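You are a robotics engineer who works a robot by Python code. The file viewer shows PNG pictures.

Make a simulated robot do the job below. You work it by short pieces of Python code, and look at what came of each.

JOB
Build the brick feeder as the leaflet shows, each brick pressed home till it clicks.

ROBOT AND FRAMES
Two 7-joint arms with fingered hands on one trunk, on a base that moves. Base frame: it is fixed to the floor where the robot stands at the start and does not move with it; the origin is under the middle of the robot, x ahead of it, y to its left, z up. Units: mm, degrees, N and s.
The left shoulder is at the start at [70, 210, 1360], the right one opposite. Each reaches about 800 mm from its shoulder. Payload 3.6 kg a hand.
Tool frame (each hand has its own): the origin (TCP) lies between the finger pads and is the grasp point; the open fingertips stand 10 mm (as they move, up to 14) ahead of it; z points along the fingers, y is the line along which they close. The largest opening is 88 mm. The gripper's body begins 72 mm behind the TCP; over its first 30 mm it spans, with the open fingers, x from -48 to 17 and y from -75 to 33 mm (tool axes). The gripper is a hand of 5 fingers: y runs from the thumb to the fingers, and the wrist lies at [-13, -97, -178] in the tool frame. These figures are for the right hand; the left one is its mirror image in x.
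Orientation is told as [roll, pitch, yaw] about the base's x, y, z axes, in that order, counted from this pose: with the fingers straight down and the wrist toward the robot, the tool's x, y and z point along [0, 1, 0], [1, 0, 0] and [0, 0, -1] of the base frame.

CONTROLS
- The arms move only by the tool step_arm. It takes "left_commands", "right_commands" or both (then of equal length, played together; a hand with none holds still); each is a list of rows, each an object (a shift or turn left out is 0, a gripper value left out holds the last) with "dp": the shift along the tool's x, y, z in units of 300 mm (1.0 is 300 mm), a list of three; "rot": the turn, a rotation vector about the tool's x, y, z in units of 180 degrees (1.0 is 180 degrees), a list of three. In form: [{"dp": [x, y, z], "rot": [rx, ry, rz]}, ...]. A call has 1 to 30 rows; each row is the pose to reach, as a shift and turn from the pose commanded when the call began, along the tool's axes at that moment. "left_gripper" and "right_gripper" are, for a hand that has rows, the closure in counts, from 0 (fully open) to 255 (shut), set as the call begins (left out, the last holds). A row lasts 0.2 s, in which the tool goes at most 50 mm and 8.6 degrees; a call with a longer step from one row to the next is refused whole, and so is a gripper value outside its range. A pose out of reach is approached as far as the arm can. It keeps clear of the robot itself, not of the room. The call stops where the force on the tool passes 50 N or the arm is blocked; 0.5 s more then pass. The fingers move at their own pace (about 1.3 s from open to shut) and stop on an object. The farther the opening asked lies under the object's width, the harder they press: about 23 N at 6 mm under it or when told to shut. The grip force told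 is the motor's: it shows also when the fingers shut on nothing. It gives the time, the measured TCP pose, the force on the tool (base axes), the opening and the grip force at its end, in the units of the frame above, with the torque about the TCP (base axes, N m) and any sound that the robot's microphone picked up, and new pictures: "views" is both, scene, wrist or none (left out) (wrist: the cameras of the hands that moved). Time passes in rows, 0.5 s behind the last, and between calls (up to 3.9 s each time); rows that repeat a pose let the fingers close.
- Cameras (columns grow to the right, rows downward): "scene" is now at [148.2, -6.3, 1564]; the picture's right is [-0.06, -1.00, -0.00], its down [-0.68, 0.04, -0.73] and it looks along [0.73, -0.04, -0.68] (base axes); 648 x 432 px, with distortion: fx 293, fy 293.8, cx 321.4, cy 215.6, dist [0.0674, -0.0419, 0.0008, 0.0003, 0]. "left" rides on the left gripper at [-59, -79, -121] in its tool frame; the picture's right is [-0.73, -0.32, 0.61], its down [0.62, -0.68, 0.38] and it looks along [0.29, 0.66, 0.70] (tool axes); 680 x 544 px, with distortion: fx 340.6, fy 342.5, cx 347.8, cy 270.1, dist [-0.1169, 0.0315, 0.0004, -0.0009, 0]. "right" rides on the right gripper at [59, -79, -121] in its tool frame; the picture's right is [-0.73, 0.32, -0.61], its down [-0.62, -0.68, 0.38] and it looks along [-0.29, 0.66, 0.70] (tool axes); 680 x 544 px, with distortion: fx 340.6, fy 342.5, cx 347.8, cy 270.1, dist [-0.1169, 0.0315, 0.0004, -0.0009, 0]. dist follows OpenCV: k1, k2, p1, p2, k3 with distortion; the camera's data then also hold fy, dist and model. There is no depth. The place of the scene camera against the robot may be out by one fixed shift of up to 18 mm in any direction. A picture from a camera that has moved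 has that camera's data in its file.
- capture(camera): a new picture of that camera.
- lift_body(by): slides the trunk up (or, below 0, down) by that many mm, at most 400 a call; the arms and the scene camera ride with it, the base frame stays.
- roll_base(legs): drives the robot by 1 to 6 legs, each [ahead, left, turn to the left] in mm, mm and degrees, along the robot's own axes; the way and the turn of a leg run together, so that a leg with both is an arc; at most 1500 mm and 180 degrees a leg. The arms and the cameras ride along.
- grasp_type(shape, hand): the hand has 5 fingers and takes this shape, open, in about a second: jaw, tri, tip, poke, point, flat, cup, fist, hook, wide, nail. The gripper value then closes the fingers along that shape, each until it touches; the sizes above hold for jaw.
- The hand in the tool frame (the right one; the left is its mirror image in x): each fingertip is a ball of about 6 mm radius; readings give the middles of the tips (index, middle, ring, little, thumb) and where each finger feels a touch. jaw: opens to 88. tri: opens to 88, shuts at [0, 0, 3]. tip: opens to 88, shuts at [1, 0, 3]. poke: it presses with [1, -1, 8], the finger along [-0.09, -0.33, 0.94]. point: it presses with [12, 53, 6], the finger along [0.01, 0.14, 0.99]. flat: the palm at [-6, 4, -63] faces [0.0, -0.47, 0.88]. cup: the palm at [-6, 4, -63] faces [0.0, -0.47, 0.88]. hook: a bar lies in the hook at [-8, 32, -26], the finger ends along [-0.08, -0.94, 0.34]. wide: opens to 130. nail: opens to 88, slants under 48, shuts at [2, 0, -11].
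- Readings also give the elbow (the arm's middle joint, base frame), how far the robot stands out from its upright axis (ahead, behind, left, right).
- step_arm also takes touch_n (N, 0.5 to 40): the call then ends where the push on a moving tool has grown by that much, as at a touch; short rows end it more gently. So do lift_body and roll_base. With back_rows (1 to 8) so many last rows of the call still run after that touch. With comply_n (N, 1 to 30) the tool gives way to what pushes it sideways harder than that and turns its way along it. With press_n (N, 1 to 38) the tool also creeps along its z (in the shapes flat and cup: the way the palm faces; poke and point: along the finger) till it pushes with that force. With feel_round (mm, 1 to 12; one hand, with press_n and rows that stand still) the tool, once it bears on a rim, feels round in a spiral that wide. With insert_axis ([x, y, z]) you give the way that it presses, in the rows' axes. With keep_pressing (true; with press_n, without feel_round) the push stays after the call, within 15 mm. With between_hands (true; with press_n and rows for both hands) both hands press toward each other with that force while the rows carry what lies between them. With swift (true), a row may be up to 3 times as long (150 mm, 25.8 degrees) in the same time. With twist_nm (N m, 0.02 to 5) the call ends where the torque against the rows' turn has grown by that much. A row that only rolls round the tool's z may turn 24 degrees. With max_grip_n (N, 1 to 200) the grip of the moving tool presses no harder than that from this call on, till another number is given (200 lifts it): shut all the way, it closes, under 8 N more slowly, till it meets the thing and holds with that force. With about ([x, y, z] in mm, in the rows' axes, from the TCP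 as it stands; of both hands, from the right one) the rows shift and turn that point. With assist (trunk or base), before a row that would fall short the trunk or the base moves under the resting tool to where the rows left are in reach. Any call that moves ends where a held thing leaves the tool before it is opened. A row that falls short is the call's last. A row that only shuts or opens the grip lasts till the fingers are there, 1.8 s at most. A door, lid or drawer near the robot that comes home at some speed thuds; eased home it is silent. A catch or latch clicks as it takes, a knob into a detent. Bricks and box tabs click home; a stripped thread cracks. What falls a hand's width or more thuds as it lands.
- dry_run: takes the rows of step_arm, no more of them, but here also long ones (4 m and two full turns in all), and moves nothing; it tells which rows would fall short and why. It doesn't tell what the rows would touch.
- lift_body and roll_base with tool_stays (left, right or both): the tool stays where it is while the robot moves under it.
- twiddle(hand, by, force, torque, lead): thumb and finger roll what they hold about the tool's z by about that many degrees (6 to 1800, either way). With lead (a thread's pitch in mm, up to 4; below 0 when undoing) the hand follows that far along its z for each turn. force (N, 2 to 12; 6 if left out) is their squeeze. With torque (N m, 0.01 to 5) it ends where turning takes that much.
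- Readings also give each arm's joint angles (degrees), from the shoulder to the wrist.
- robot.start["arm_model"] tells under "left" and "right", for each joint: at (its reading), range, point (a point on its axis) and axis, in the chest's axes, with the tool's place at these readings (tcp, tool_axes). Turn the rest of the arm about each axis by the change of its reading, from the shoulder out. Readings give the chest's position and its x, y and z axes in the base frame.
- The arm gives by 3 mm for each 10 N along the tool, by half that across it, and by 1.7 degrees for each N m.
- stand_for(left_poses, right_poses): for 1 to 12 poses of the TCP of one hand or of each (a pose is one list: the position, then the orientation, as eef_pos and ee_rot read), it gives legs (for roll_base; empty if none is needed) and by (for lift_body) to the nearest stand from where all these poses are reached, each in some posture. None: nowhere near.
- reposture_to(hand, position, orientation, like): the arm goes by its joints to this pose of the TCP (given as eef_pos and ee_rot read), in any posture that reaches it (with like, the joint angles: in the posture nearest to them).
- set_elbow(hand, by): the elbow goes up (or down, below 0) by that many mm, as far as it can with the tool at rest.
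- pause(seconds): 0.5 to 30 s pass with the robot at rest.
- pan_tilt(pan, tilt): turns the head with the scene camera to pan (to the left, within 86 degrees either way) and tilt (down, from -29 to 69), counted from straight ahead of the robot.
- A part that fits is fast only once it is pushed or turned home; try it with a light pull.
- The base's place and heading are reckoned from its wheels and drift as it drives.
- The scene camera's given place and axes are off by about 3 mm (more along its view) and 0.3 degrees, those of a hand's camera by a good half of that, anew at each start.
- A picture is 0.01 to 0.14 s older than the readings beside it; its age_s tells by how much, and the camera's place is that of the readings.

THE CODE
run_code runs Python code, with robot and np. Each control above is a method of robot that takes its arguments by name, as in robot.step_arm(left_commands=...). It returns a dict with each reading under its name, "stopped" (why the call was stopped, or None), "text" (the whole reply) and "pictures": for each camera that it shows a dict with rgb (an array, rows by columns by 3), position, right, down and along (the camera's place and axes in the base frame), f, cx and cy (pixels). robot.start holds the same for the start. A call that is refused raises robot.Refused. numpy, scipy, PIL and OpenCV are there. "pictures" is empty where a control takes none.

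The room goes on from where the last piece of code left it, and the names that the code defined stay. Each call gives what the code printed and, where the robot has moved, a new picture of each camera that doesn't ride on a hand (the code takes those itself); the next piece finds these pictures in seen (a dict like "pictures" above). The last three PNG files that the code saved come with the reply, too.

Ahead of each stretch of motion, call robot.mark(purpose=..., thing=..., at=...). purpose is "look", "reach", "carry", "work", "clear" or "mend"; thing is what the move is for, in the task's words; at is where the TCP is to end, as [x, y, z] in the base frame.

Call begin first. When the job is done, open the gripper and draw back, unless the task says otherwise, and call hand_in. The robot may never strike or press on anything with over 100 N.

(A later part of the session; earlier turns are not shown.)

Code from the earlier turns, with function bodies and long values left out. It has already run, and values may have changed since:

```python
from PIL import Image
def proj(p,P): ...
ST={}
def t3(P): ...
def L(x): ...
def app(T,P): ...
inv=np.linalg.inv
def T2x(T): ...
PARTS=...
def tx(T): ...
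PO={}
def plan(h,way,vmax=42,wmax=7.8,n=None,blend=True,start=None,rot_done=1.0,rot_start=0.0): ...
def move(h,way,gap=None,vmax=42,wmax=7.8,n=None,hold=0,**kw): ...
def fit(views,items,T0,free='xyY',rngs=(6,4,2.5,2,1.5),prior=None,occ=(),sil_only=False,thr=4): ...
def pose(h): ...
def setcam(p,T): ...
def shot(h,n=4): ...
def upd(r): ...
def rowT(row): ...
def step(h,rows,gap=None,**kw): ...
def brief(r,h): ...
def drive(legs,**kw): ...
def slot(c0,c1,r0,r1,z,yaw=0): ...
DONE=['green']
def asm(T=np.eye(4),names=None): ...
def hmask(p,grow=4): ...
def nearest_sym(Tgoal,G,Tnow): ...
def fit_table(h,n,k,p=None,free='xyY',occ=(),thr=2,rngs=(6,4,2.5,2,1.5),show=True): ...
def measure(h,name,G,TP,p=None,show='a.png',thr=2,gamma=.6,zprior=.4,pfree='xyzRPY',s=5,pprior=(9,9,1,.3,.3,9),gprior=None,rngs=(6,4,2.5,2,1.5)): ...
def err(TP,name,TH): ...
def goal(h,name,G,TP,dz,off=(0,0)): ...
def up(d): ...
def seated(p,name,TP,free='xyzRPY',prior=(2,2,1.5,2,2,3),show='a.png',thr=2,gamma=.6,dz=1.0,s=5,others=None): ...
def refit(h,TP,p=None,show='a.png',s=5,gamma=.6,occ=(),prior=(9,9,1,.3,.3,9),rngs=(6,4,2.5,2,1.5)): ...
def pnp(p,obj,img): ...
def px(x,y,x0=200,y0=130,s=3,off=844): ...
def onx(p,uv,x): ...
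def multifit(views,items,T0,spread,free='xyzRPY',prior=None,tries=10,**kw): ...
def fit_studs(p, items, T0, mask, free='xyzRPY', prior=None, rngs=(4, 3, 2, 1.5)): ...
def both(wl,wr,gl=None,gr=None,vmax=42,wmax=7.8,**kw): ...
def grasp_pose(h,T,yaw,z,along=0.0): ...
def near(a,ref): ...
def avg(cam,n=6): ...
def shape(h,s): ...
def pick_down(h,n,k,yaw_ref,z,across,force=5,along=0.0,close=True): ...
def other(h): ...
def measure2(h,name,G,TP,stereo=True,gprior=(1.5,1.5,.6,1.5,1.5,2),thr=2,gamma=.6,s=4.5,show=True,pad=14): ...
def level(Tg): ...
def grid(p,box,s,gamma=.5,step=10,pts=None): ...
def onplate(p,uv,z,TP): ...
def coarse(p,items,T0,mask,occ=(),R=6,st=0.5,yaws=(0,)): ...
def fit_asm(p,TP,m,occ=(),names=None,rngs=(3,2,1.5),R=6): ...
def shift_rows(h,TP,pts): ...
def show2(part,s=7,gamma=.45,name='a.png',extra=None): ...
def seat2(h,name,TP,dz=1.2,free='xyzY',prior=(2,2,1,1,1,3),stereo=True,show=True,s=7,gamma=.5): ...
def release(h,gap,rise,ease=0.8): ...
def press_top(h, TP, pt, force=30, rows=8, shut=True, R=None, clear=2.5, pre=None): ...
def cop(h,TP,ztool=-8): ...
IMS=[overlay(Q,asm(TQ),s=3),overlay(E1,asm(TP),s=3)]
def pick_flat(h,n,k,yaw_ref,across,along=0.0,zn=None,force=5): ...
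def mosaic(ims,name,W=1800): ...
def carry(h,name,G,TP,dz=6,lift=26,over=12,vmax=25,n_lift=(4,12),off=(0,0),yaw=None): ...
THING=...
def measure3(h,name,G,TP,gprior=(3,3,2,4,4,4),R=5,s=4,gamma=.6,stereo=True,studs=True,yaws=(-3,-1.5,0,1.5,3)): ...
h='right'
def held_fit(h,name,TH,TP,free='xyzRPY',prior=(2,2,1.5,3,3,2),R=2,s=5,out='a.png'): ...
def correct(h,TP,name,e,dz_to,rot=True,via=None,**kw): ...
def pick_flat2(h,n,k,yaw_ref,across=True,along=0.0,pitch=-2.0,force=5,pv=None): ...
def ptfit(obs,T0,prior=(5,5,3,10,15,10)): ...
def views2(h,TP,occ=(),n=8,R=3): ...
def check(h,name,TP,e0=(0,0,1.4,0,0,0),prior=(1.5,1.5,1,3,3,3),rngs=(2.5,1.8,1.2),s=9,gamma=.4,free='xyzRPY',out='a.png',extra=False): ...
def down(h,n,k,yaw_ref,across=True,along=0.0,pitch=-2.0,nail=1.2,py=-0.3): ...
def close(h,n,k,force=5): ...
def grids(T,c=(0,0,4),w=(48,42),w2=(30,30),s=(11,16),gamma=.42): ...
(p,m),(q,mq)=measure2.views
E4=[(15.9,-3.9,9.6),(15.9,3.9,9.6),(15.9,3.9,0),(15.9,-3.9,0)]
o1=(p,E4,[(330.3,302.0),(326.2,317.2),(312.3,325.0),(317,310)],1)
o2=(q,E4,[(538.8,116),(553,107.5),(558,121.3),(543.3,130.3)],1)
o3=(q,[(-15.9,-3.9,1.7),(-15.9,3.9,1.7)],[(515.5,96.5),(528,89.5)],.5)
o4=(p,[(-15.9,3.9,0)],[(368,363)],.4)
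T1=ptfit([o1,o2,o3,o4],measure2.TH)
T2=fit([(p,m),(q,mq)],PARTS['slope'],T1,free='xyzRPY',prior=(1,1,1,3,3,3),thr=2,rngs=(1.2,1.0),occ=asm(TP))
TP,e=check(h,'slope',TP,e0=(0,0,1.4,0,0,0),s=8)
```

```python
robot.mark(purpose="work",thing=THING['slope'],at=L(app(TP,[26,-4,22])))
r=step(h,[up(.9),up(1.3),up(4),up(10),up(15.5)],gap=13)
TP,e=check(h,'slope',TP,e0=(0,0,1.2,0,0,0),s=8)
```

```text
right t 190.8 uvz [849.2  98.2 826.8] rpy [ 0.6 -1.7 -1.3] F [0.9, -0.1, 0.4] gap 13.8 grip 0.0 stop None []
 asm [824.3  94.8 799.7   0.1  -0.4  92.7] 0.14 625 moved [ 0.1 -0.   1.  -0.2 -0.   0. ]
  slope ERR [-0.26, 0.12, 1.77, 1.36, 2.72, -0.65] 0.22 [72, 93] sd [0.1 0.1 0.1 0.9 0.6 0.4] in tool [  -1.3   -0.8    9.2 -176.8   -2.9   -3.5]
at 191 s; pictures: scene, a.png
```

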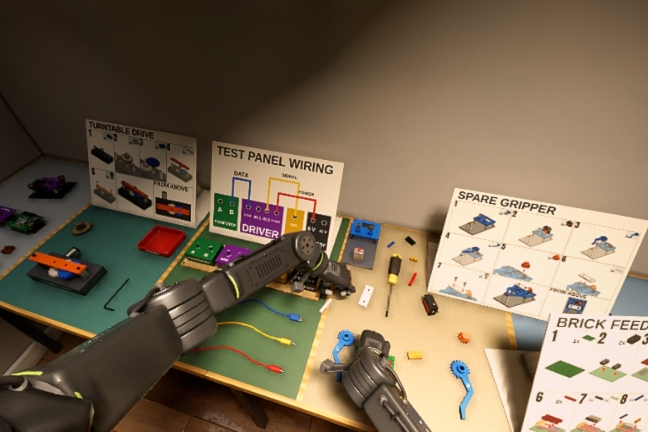

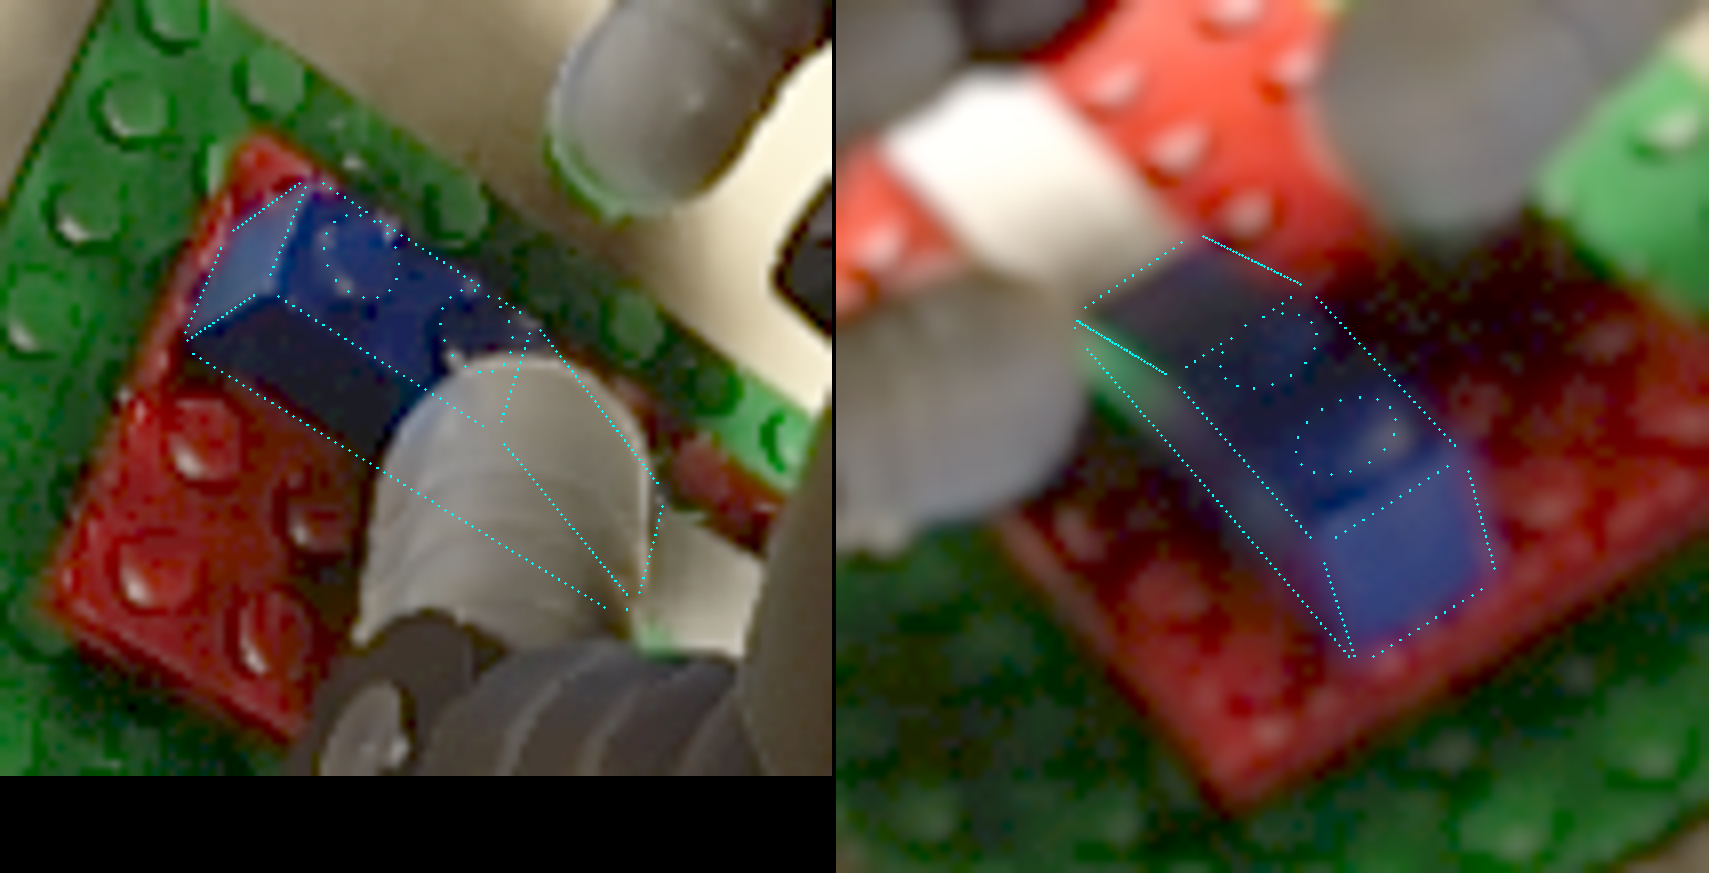

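```python
PV={'right':np.array([3.3,-0.3,-4.0]),'left':np.array([-3.3,-0.3,-4.0])}
def press_at(h,TP,pt,force=28,rows=10,first=1):
    p,R=pose(h); d=app(TP,pt)-(p+R@PV[h]); dl=R.T@d; print(' target in tool offset',dl)
    dl[2]=0
    rr=[dict(dp=L(dl*min(1,(i+1)/first)/300),rot=[0,0,0]) for i in range(rows)]
    r=step(h,rr,gap=0,max_grip_n=8,press_n=force); c='click' in r['text']
    print(' ',ST[h+'_wrist_force'],ST.get(h+'_touch'),'cop',cop(h,TP),'CLICK' if c else 'no click'); return c
c=press_at(h,TP,[27.5,-4,28.5],force=28)
TP,e=check(h,'slope',TP,e0=(0,0,0.2,0,0,0),s=8)
```

```text
target in tool offset [-0.8 -0.3  2.5]
right t 193.7 uvz [851.   99.5 820.1] rpy [ 1.  -2.1 -1.3] F [-1.58, 1.2, 21.96] gap 1.6 grip 7.5 stop None ['heard: click']
  [-2.4, 1.9, 26.8] [[2.7, -1.7, -9.3], None, None, None, None] cop [28.8 -3.1] CLICK
 asm [824.2  95.  800.3   0.   -0.2  92.7] 0.13 637 moved [-0.1 -0.2  0.6 -0.   0.2 -0. ]
  slope ERR [-0.07, 0.34, 0.44, 0.48, 1.1, -0.88] 0.25 [59, 47] sd [0.1 0.2 0.2 1.  0.8 0.8] in tool [  -2.8   -2.     3.2 -177.3   -1.8   -3.1]
at 194 s; pictures: scene, a.png
```

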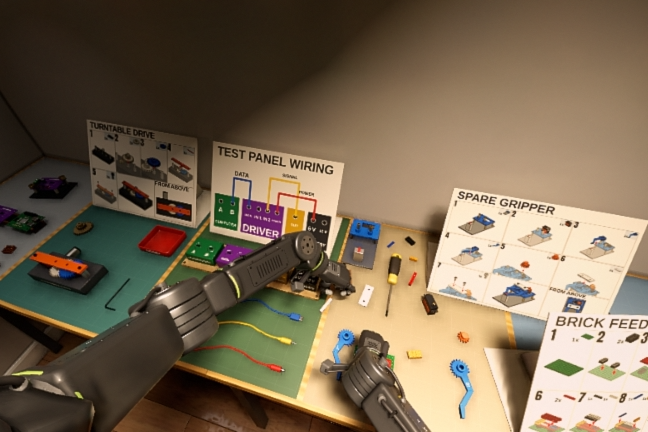

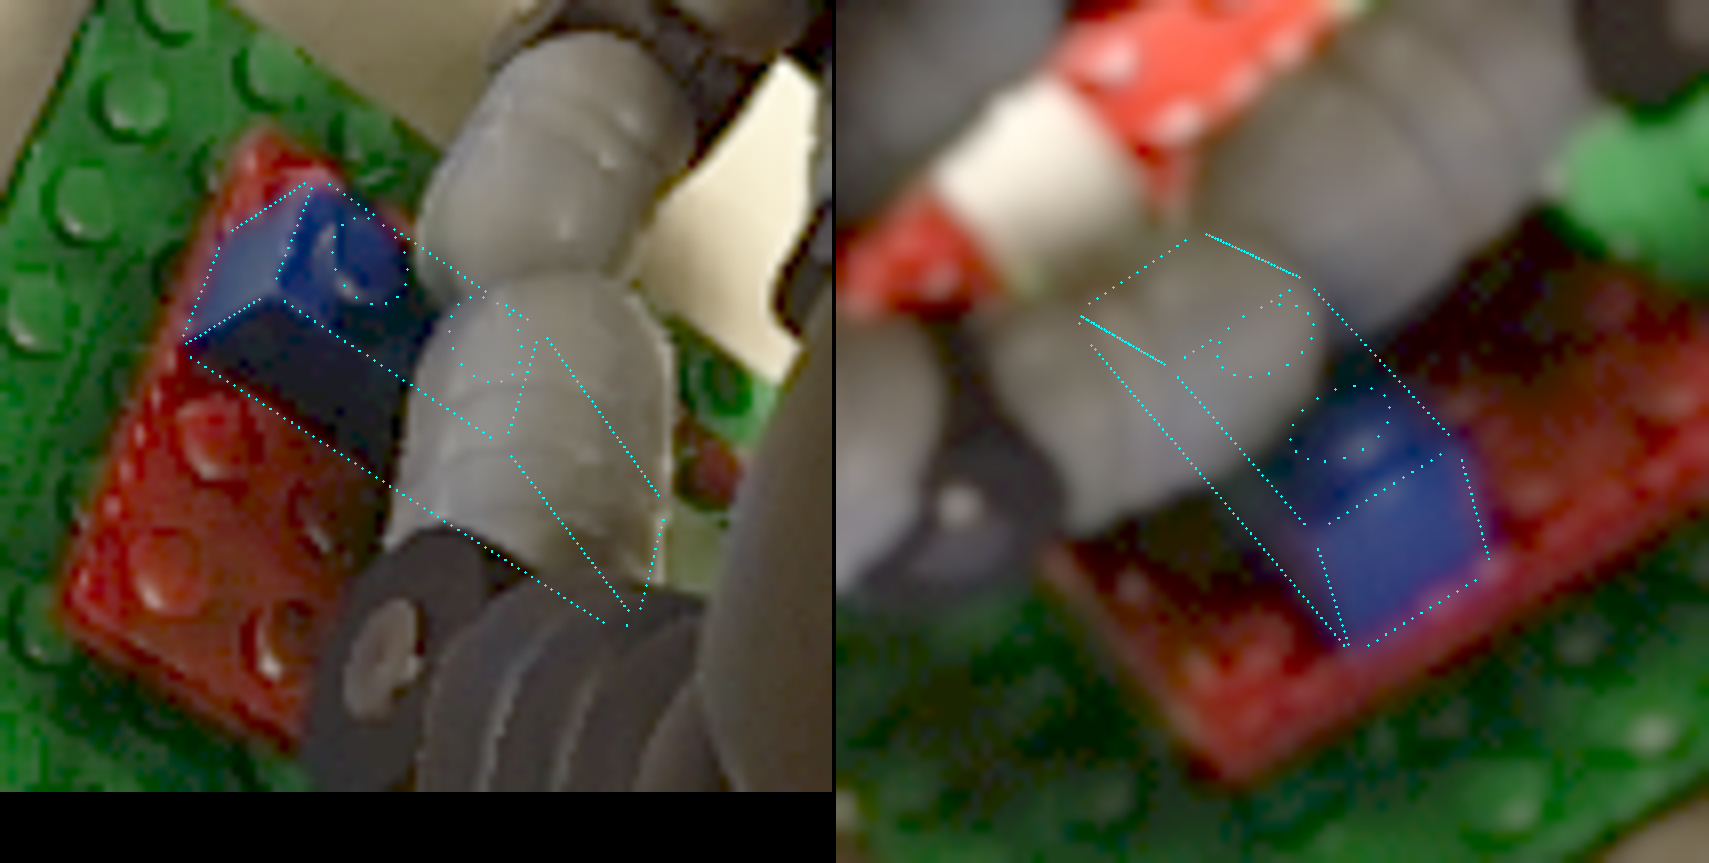

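```python
DONE.append('slope')
T=PO['o24']; yaw=near(tx(T)[5],-68); c,R=grasp_pose(h,T,yaw,812)
p0,R0=pose(h)
def rows_after(h,pre,way,**kw):
    p,R=pose(h); z=pre[-1]
    rr=plan(h,way,start=(p+[0,0,z],R),**kw)
    for w in rr: w['dp']=L(np.array(w['dp'])+R.T@[0,0,z]/300)
    return [dict(dp=L(R.T@[0,0,d]/300),rot=[0,0,0]) for d in pre]+rr
rows=rows_after(h,[10,22],[(c+[0,0,32],R),(c,R)],vmax=30)
# commanded pose lies about 9 mm under the measured one while pressing
d=robot.dry_run(right_commands=rows); print(len(rows),d['text'])
```

```text
14 every row is in reach
right fingertips at the last pose, as now bent (base frame): [[1015.0, 634.0, 812.0], [1007.0, 643.0, 848.0], [998.0, 653.0, 854.0], [989.0, 659.0, 859.0], [1016.0, 643.0, 813.0]]
at 194 s; pictures: scene
```

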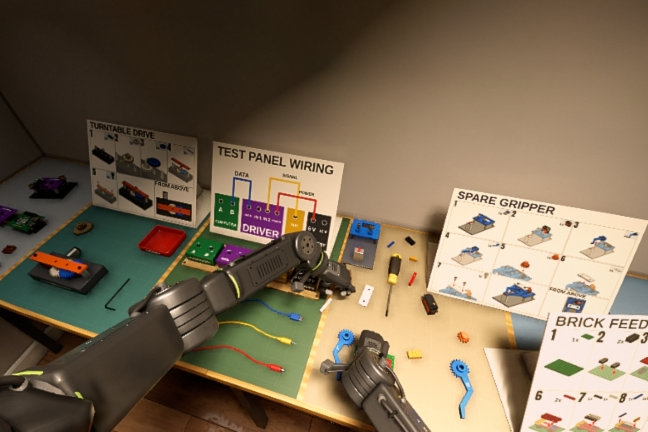

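```python
def lift_off(h,thing,d=26):
    robot.mark(purpose="clear",thing=thing,at=L(pose(h)[0]+[0,0,d-10]))
    return step(h,[up(d*.5),up(d)],gap=4)
lift_off(h,THING['slope'])
robot.mark(purpose="reach",thing=THING['o24'],at=L(c+[0,0,-15]))
move(h,[(c+[0,0,27],R),(c,R)],gap=42,vmax=30)
ok,p,T=fit_table(h,'o24','o24')
print(ST[h+'_fingertips'],ST.get(h+'_touch'),ST[h+'_joint angles'])
mosaic(IMS+[Image.fromarray(p['rgb'])],'a.png'); IMS.clear()
```

```text
right t 194.7 uvz [849.2  98.2 832.7] rpy [ 0.6 -1.6 -1.4] F [0.0, 0.6, 0.1] gap 4.5 grip 0.1 stop None []
right t 198.5 uvz [733.5 144.6 812. ] rpy [ -0.1   0.  -67.8] F [0.4, 0.6, -0.1] gap 41.8 grip 0.1 stop None []
o24 [732.8 146.8 799.5   0.    0.  111.6] 0.37 168 [0.21] in tool [  1.8   1.5  12.5 179.9  -0.  -89.4] OK
[[-0.3, 27.4, -10.8], [-7.3, -3.0, -39.7], [-20.8, -5.8, -46.3], [-30.5, -7.1, -51.8], [-0.1, -27.8, -11.3]] None [61.7, 6.4, -124.5, 64.4, 53.4, -78.3, 154.4]
at 198 s; pictures: scene, a.png
```

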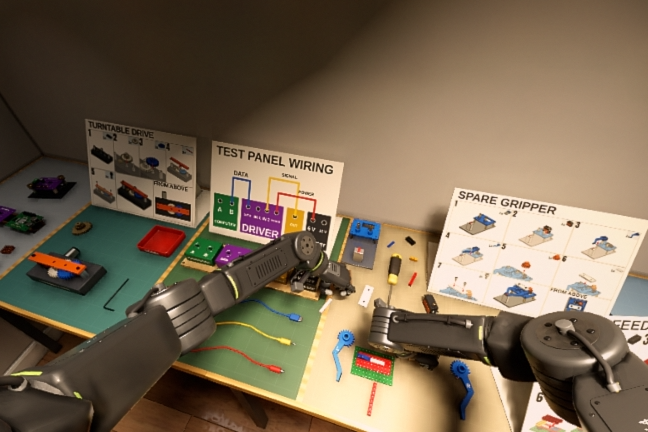

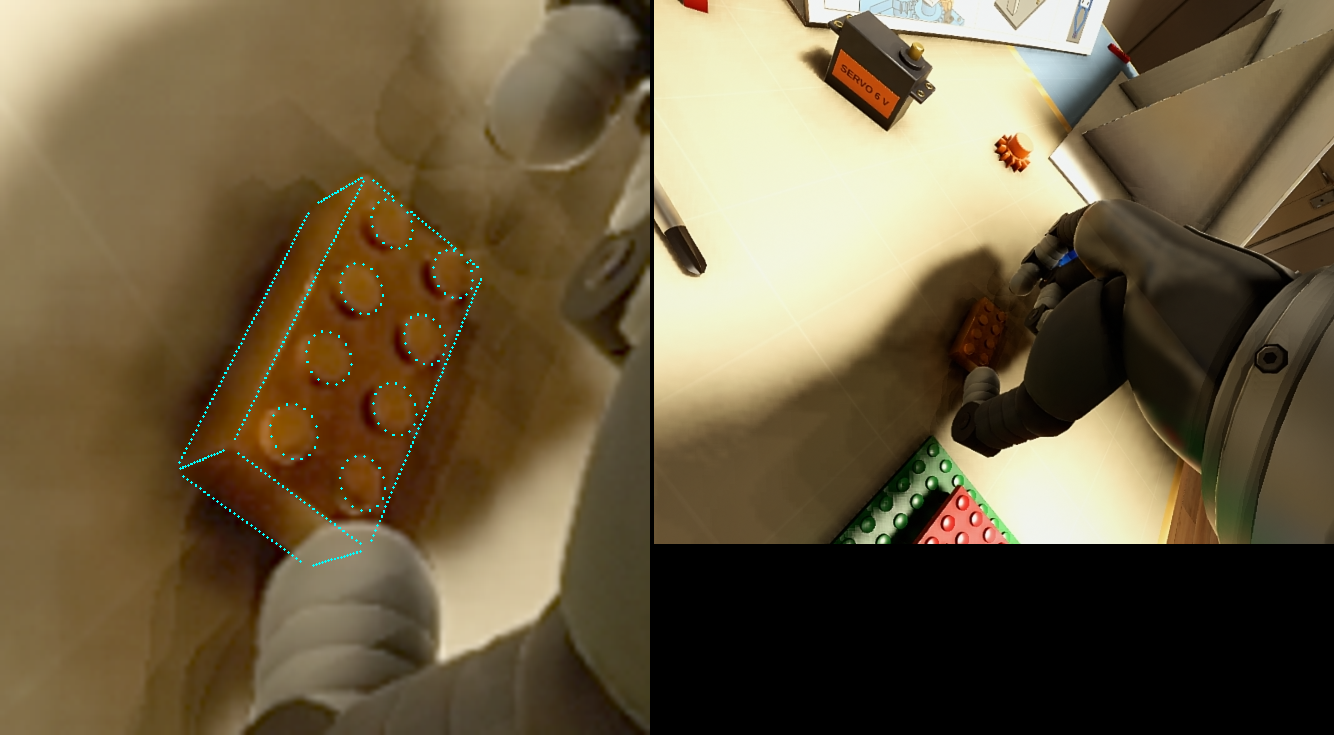

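```python
T=fit([(p,hmask(p))],PARTS['o24'],PO['o24'],free='xyzY',thr=2,rngs=(2.5,2,1.5),prior=(3,3,1.5,1,1,3)); print(tx(T),fit.med)
ok=down(h,'o24','o24',-68,across=False,nail=0.9,py=0.3,pitch=-1.8)
mosaic(IMS,'a.png'); IMS.clear(); print(ST[h+'_joint angles'],t3(ST[h+'_elbow']))
```

```text
[731.5 146.6 797.6   0.    0.  111.6] 0.3
right t 199.8 uvz [732.  144.  796.7] rpy [  0.   -1.8 -68.5] F [0.0, 0.3, 0.1] gap 41.8 grip 0.1 stop None []
o24 [733.8 147.  799.5   0.    0.  111.6] 0.29 176 [-0.04] in tool [   3.4   -0.5   -2.8 -180.     1.8  -90. ] OK
None [0.0, 0.3, 0.1]
[58.8, 3.9, -124.9, 58.6, 52.6, -78.1, 154.0] [ 639.7    8.5 1185.6]
at 200 s; pictures: scene, a.png
```

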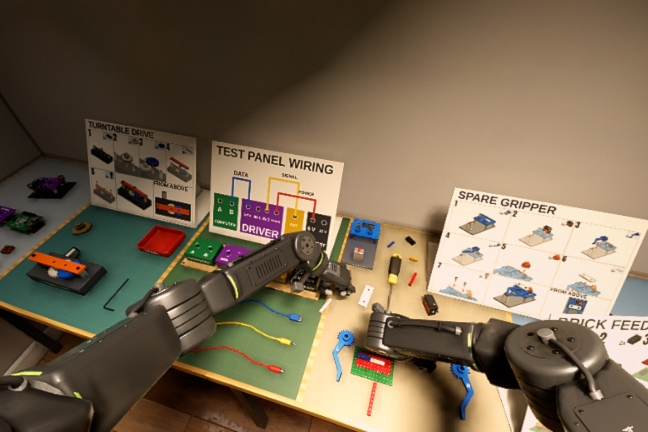

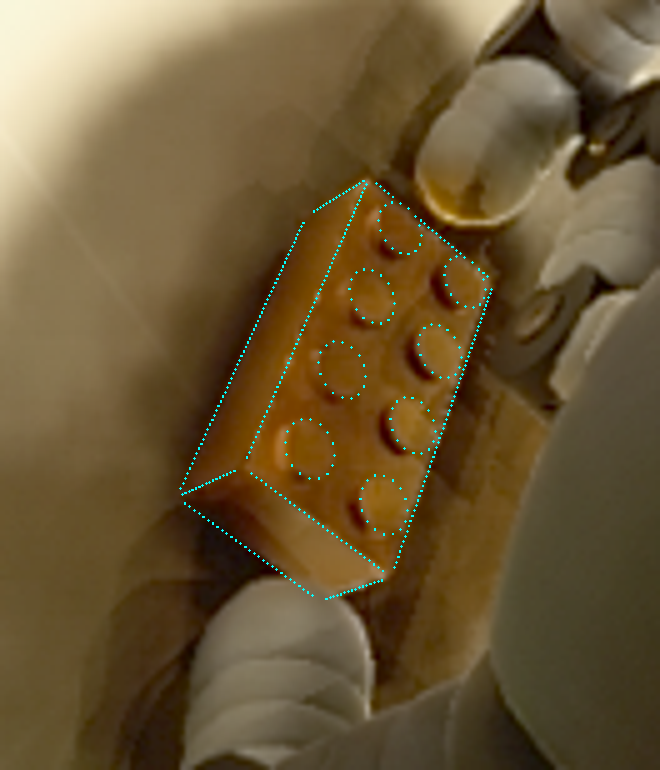

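```python
step(h,[dict(dp=[.7/300,0,1.0/300],rot=[0,0,0])]*2,gap=0,max_grip_n=5); print(ST[h+'_fingertips'][0],ST[h+'_fingertips'][4],ST.get(h+'_touch'))
ok,p,T=fit_table(h,'o24','o24'); G=inv(p['tcp'])@T
mosaic(IMS,'b.png'); IMS.clear()
tc=ST.get(h+'_touch')
if tc and tc[0] and tc[4] and abs(tc[0][1]-tc[4][1]-31.5)<2.5:
    r=carry(h,'o24',G,TP,dz=6,lift=32,over=8,vmax=30,n_lift=(5,14),off=(-1.0,0),yaw=3)
    print(ST[h+'_joint angles'],t3(ST[h+'_elbow']))
    G,TP,e=measure3(h,'o24',G,TP,R=2,s=5,yaws=(-3,-1.5,0,1.5,3),gprior=(2,2,1.5,5,5,4))
    show2(PARTS['o24'],s=8,gamma=.45,name='c.png')
```

```text
right t 200.7 uvz [732.3 145.  795.9] rpy [ -0.   -1.9 -68.5] F [0.1, -0.6, 0.6] gap 29.1 grip 4.8 stop None []
[1.3, 19.7, -9.5] [1.5, -23.0, -11.0] [[1.8, 13.8, -9.4], None, None, None, [1.0, -20.1, -7.9]]
o24 [734.2 146.6 799.5   0.    0.  111.1] 0.3 114 [0.33] in tool [   2.1   -1.1   -3.6 -180.     1.9  -89.5] OK
right t 204.3 uvz [788.7  98.2 818.9] rpy [ 0.3 -1.8  3.1] F [0.4, 0.3, -0.3] gap 26.1 grip 5.4 stop None []
   [1.3, 19.3, -10.5] [1.0, -21.0, -10.6] [[2.0, 15.0, -9.5], None, None, None, [0.7, -16.6, -11.2]]
[59.2, 19.7, -125.7, 91.0, 6.1, -63.4, 121.0] [ 556.4    5.3 1193.8]
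 plate [825.   94.5 798.7   0.2  -0.4  92.8] 0.14 927 moved [ 0.8  0.5 -1.5  0.1 -0.2  0.1]
 edges ERR [-2.2, -1.96, 7.57, 0.01, -0.04, 1.16] 0.2 [115, 95] sd [0.1 0.1 0.1 0.6 0.4 0.3]
 held [  2.1   0.3  -3.2 179.8   1.9 -90.9] moved [-1.4  0.  -0.4 -0.1 -0.   1.3]
at 204 s; pictures: scene, b.png, a.png, c.png
```

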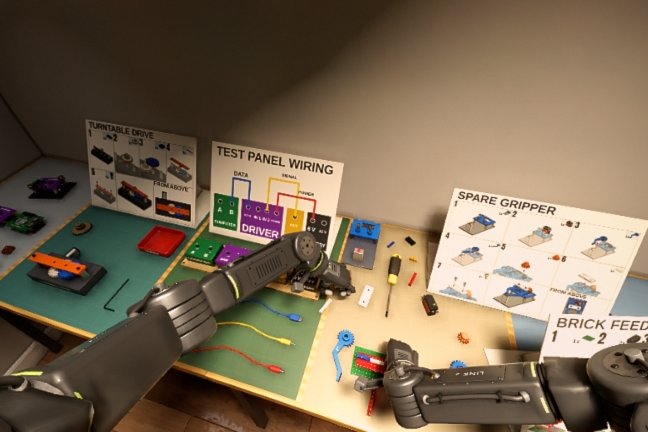

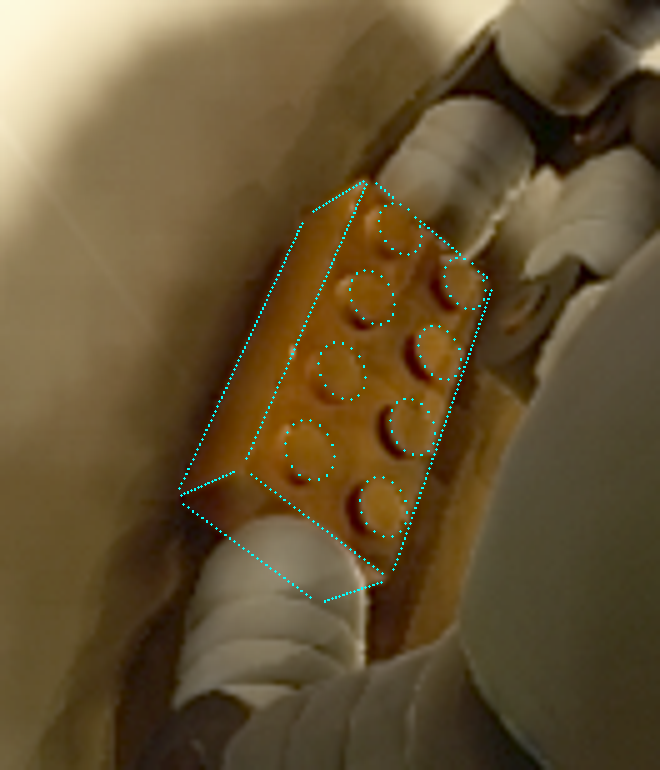

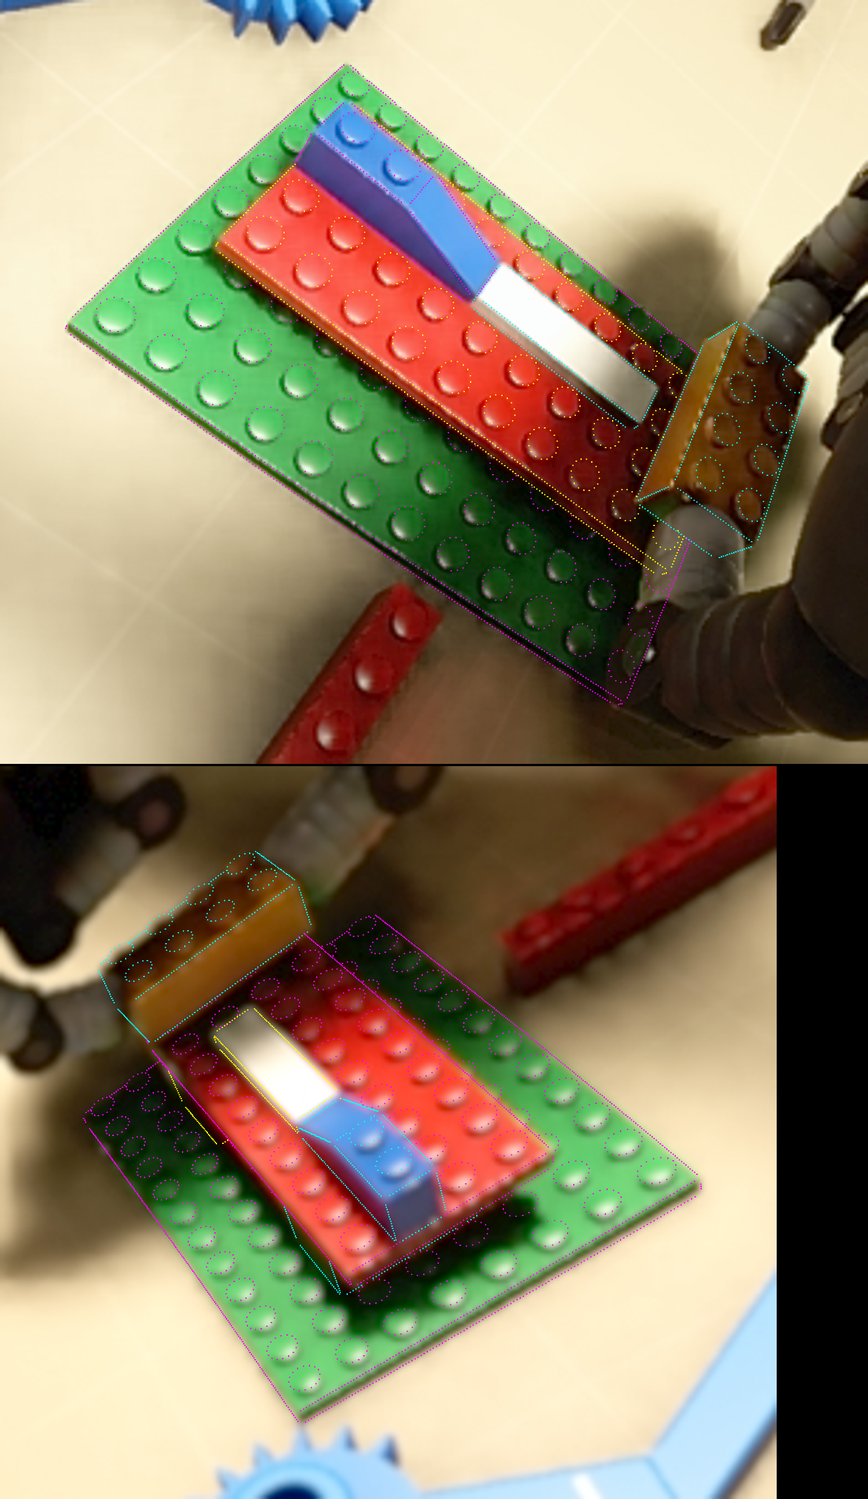

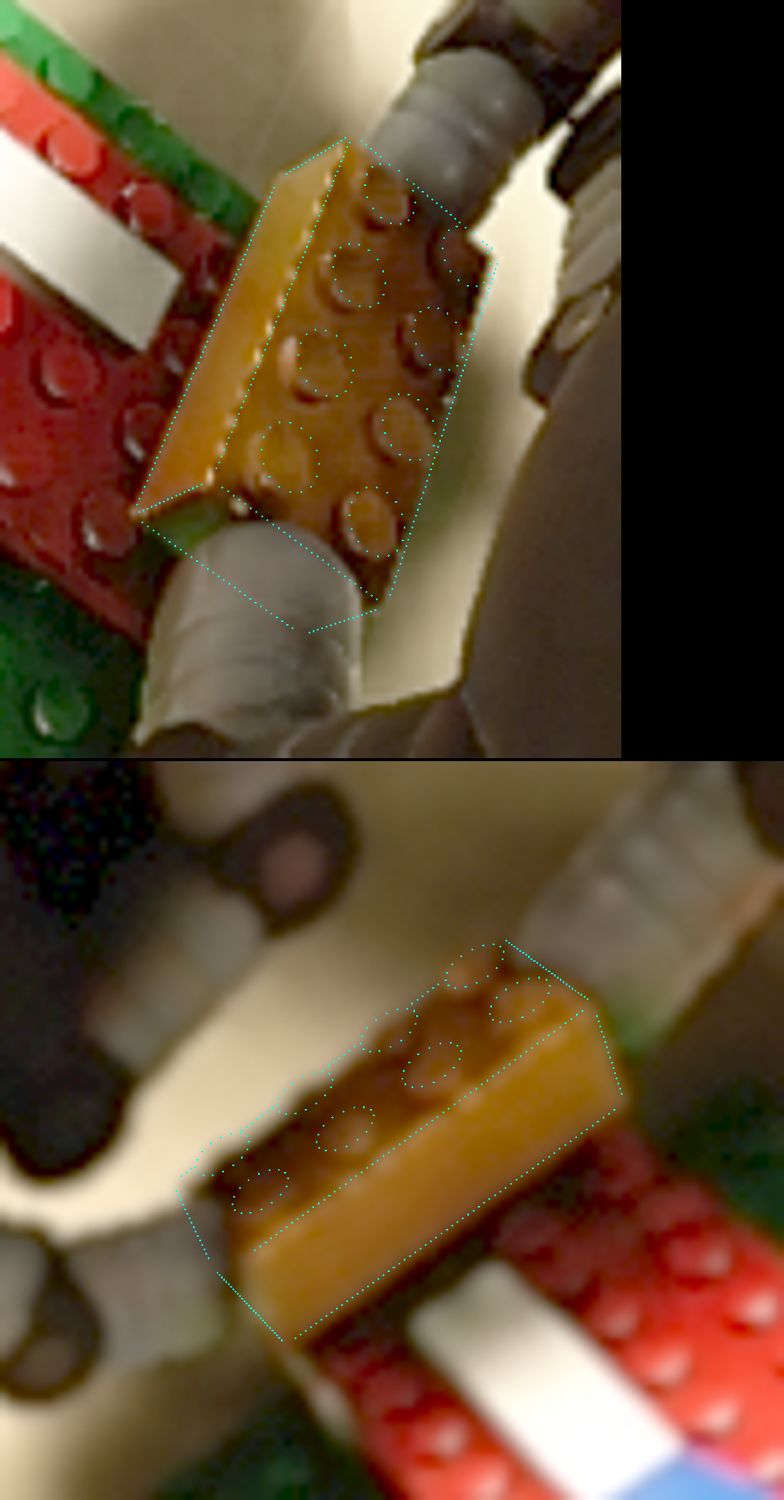

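```python
robot.mark(purpose="carry",thing=THING['o24'],at=L(pose(h)[0]+[0,0,-7]))
correct(h,TP,'o24',[-2.2+.6,-1.96,7.5,0,0,1.16],2.5,via=[6.3,4.2])
print(ST[h+'_fingertips'][0],ST[h+'_fingertips'][4],ST.get(h+'_touch'))
TP,e=check(h,'o24',TP,e0=(-.6,0,2.5,0,0,0),s=7)
```

```text
right t 205.2 uvz [790.2  96.4 814.2] rpy [ 0.3 -1.8  2. ] F [0.1, 0.3, -0.1] gap 26.1 grip 5.2 stop None []
[1.3, 19.3, -10.5] [1.0, -21.0, -10.6] [[2.0, 14.7, -10.2], None, None, None, [1.1, -16.6, -11.0]]
 asm [824.7  94.7 799.2   0.1  -0.4  92.7] 0.14 889 moved [-0.3 -0.1  0.5 -0.1 -0.  -0.1]
  o24 ERR [-0.23, -0.18, 2.29, 0.3, -0.75, 0.42] 0.21 [109, 83] sd [0.1 0.1 0.1 0.5 0.5 0.3] in tool [  2.2   0.2  -3.1 179.1   2.1 -91.2]
at 205 s; pictures: scene, a.png
```

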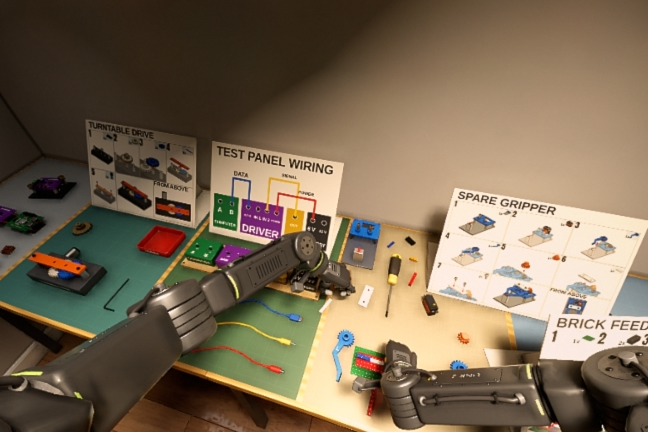

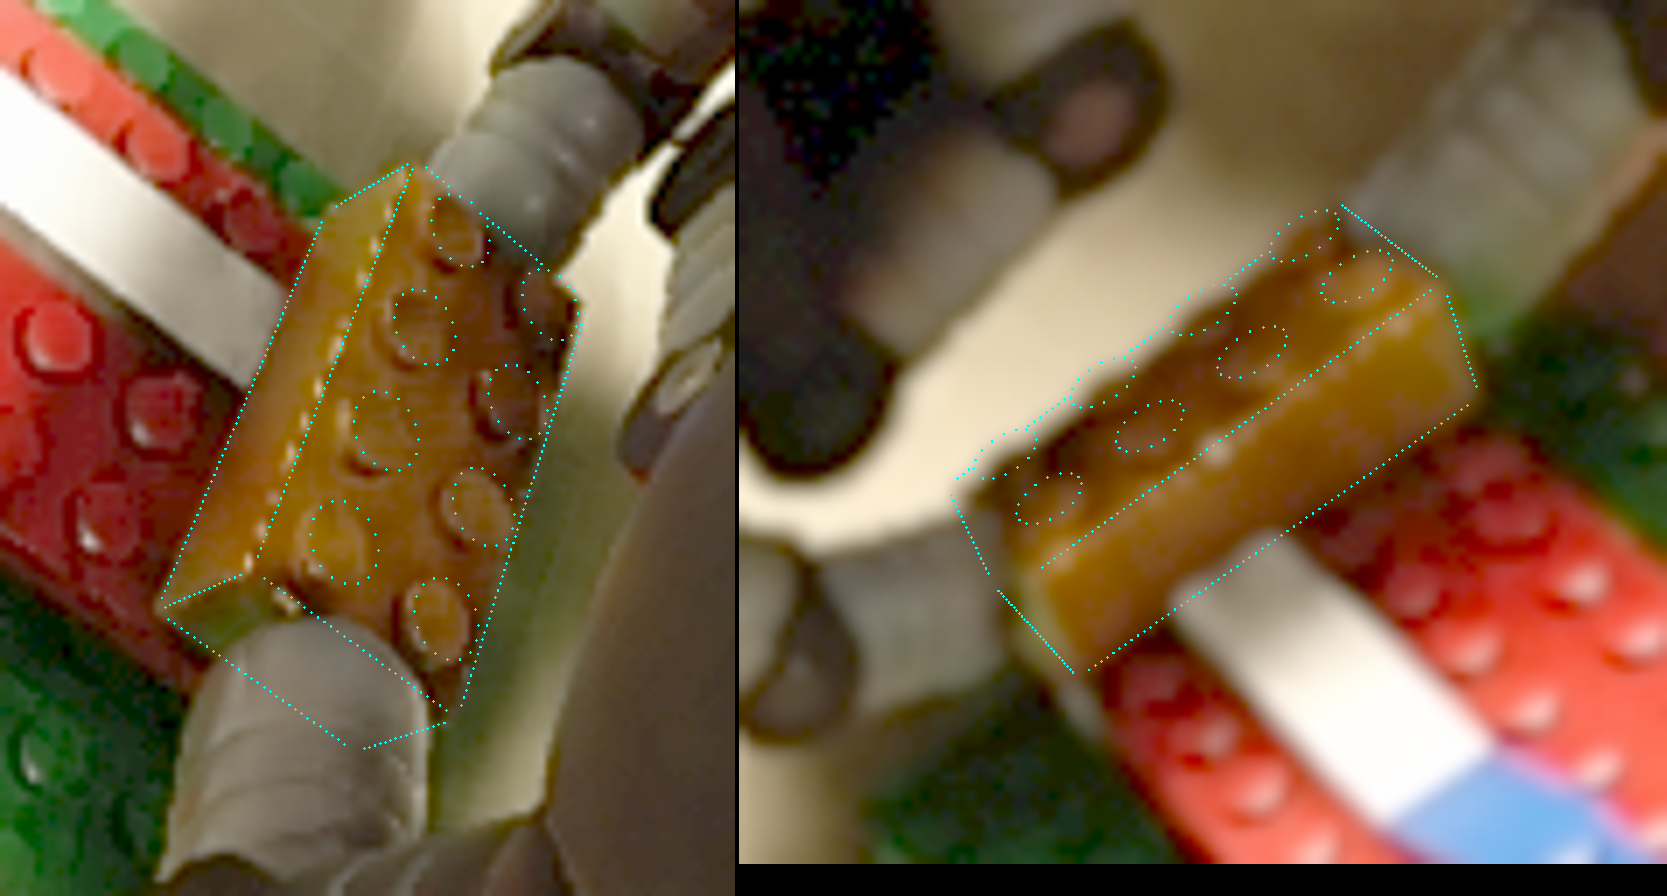

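```python
correct(h,TP,'o24',[-.15,-.18,2.2,0,0,.4],0.2,via=[1.3])
print(ST[h+'_fingertips'][0],ST[h+'_fingertips'][4],ST.get(h+'_touch'))
TP,e=check(h,'o24',TP,e0=(0,0,1.2,0,0,0),s=7)
```

```text
right t 205.8 uvz [790.3  96.8 812.6] rpy [ 0.2 -1.8  1.5] F [0.0, -0.4, 2.0] gap 26.0 grip 4.7 stop None []
[1.3, 19.3, -10.5] [1.9, -20.9, -10.7] [[2.2, 15.2, -9.8], None, None, None, [1.0, -16.7, -9.6]]
 asm [824.8  95.4 799.    0.1  -0.6  92.6] 0.14 876 moved [ 0.1 -0.7 -0.2  0.  -0.2 -0.1]
  o24 ERR [-0.06, 0.0, 1.74, -0.04, -0.26, -0.13] 0.19 [91, 71] sd [0.1 0.1 0.1 0.5 0.5 0.3] in tool [  2.3   0.2  -3.8 179.3   1.9 -90.9]
at 206 s; pictures: scene, a.png
```

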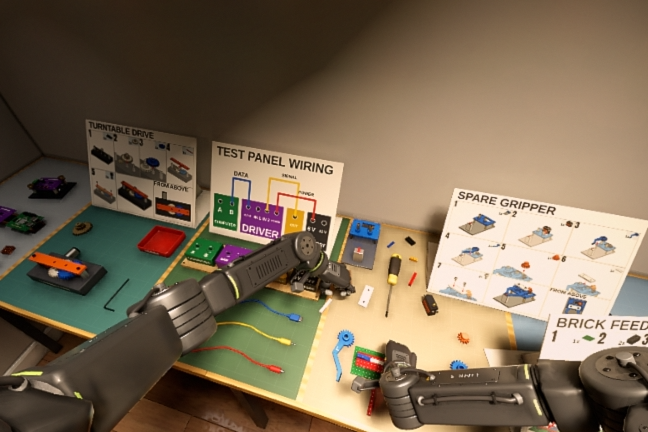

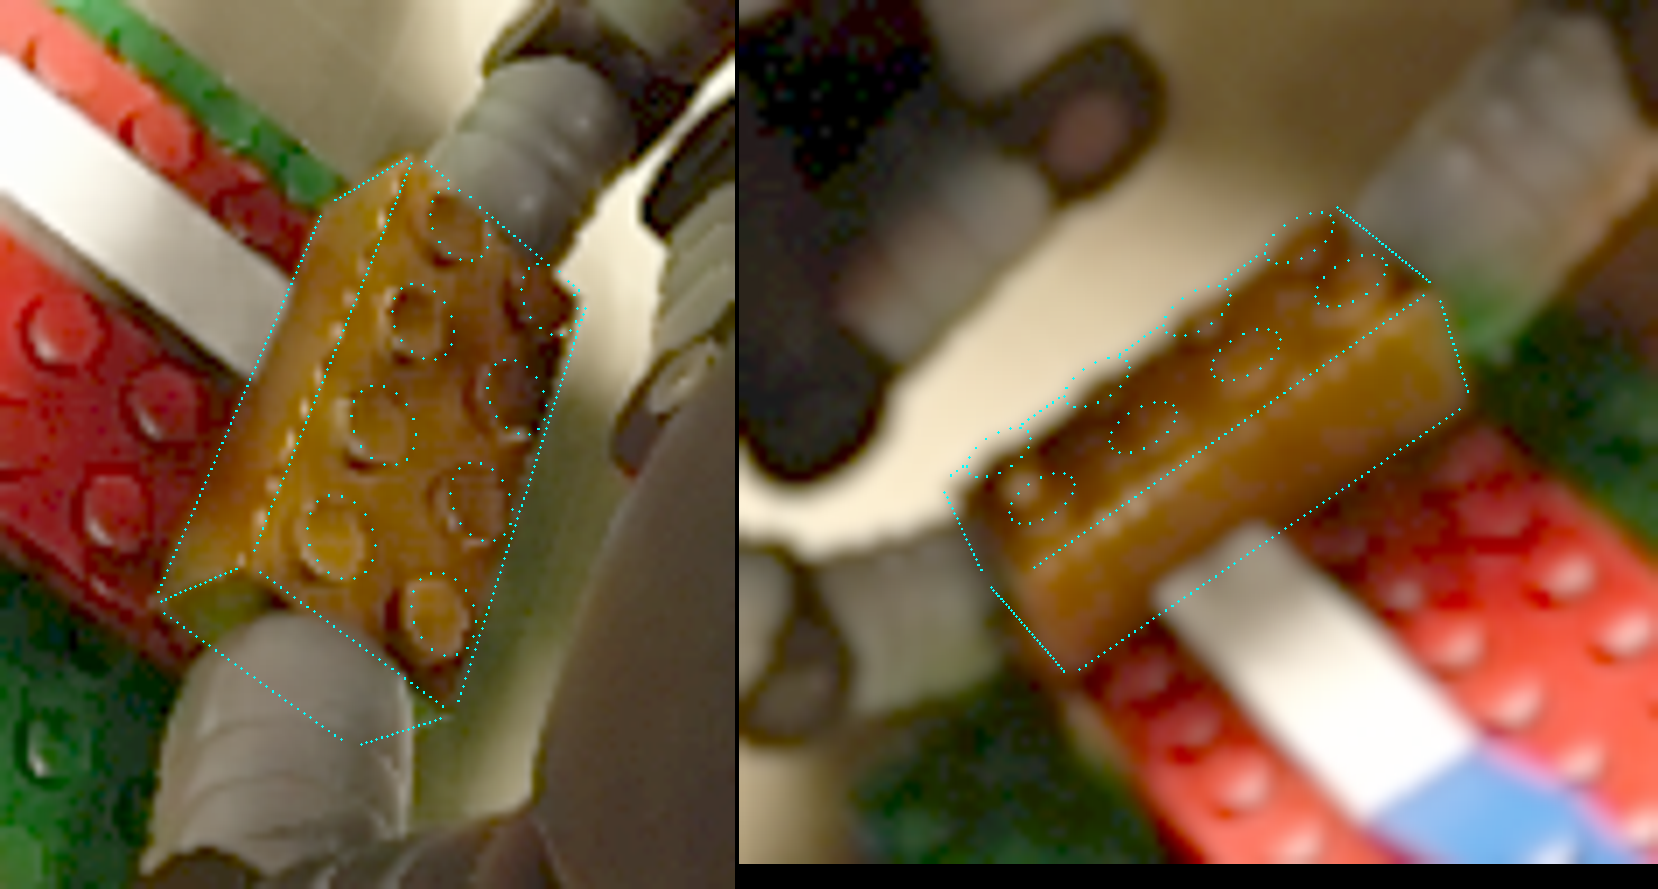

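```python
robot.mark(purpose="work",thing=THING['o24'],at=L(app(TP,[-34,0,22])))
r=step(h,[up(.6),up(1.0),up(4),up(10),up(15.5)],gap=36)
TP,e=check(h,'o24',TP,e0=(0,0,1.2,0,0,0),s=7)
```

```text
right t 207.9 uvz [789.9  95.7 827.9] rpy [ 0.1 -1.8  1.5] F [0.0, -0.6, 0.4] gap 36.2 grip 0.0 stop None []
 asm [824.1  95.9 800.    0.2  -0.6  92.5] 0.14 885 moved [-0.7 -0.4  1.   0.   0.  -0.1]
  o24 ERR [-0.37, -0.23, 1.19, 0.75, 2.97, -0.54] 0.25 [138, 103] sd [0.1 0.1 0.1 0.5 0.5 0.3] in tool [   1.7    1.6   11.1 -177.6    2.7  -90.4]
at 208 s; pictures: scene, a.png
```

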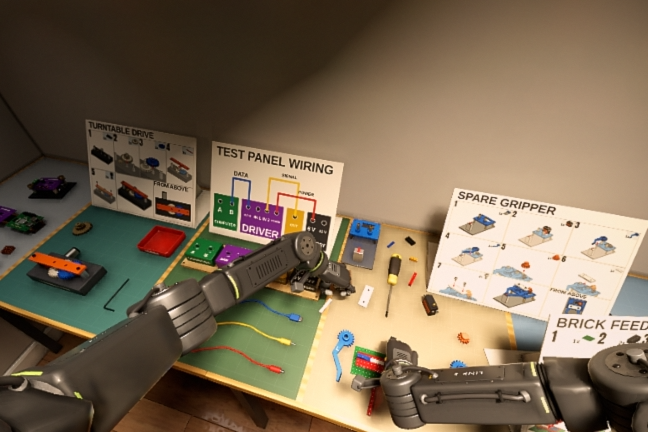

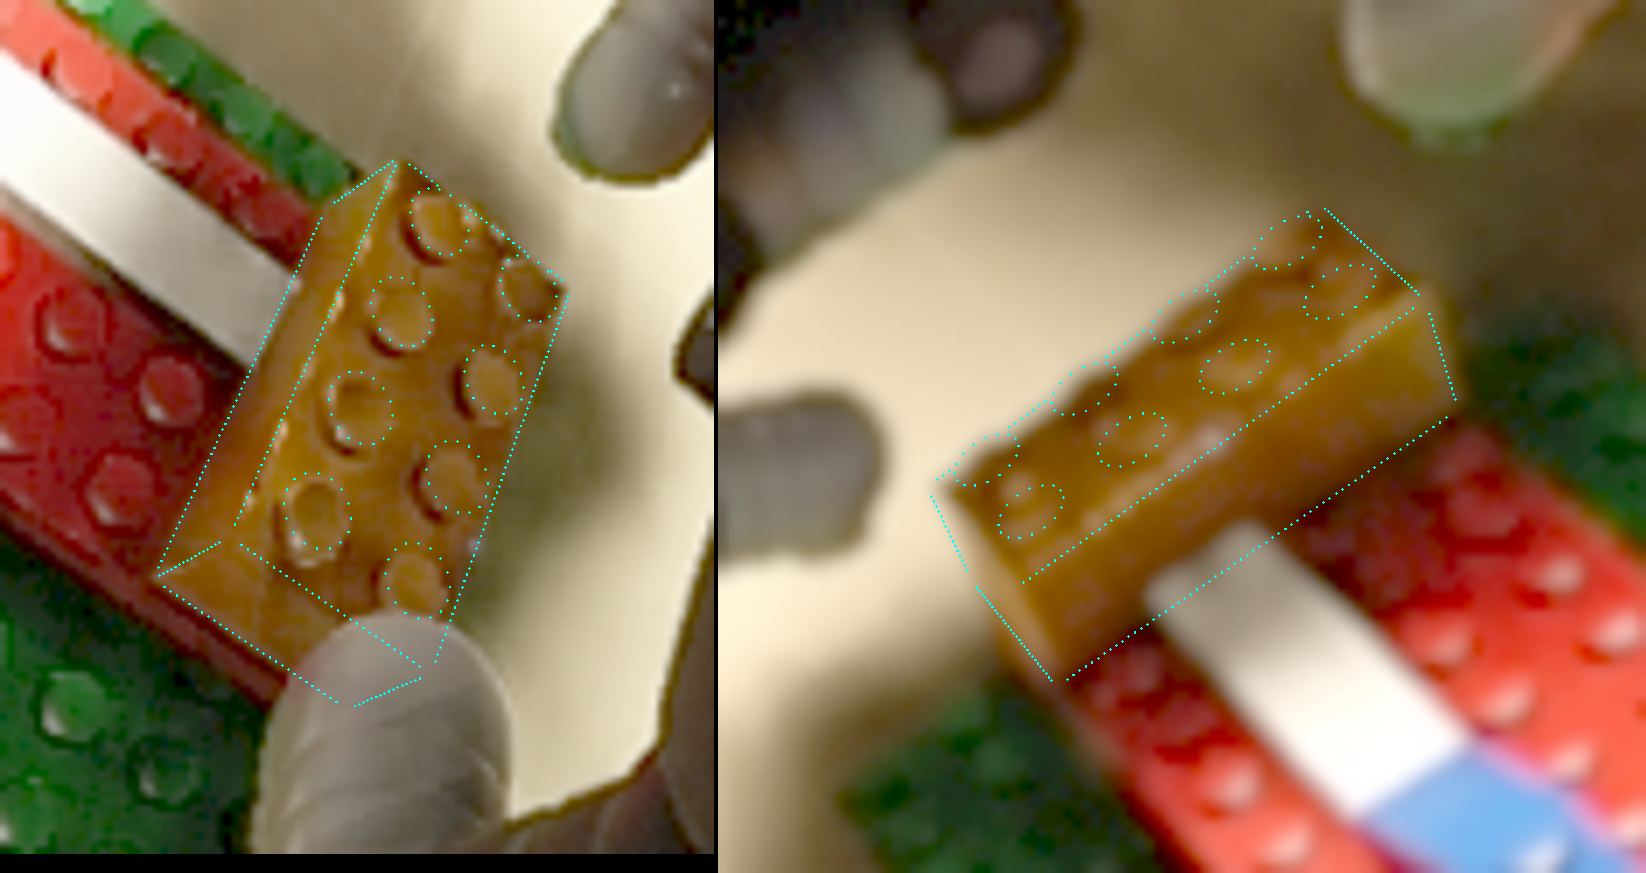

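```python
c=press_at(h,TP,[-31.8,0,28.5],force=35,rows=12)
TP,e=check(h,'o24',TP,e0=(0,0,0.2,0,0,0),s=7)
```

```text
target in tool offset [-1.2  2.   3.8]
right t 210.9 uvz [789.7  97.9 819.4] rpy [ 0.6 -2.4  1.5] F [-1.38, 0.53, 11.6] gap 3.6 grip 8.4 stop None ['heard: click']
  [-4.4, 1.5, 31.5] [[5.1, 0.4, -9.0], None, None, None, None] cop [-30.    0.1] CLICK
 asm [823.8  95.  799.5   0.1  -0.5  92.6] 0.15 948 moved [-0.3  0.8 -0.5 -0.   0.2  0. ]
  o24 ERR [-0.15, -0.13, 0.06, -0.38, 0.3, -0.18] 0.21 [100, 77] sd [0.1 0.1 0.1 0.7 0.5 0.3] in tool [   1.8   -1.4    4.1 -179.6    2.1  -90.9]
at 211 s; pictures: scene, a.png
```

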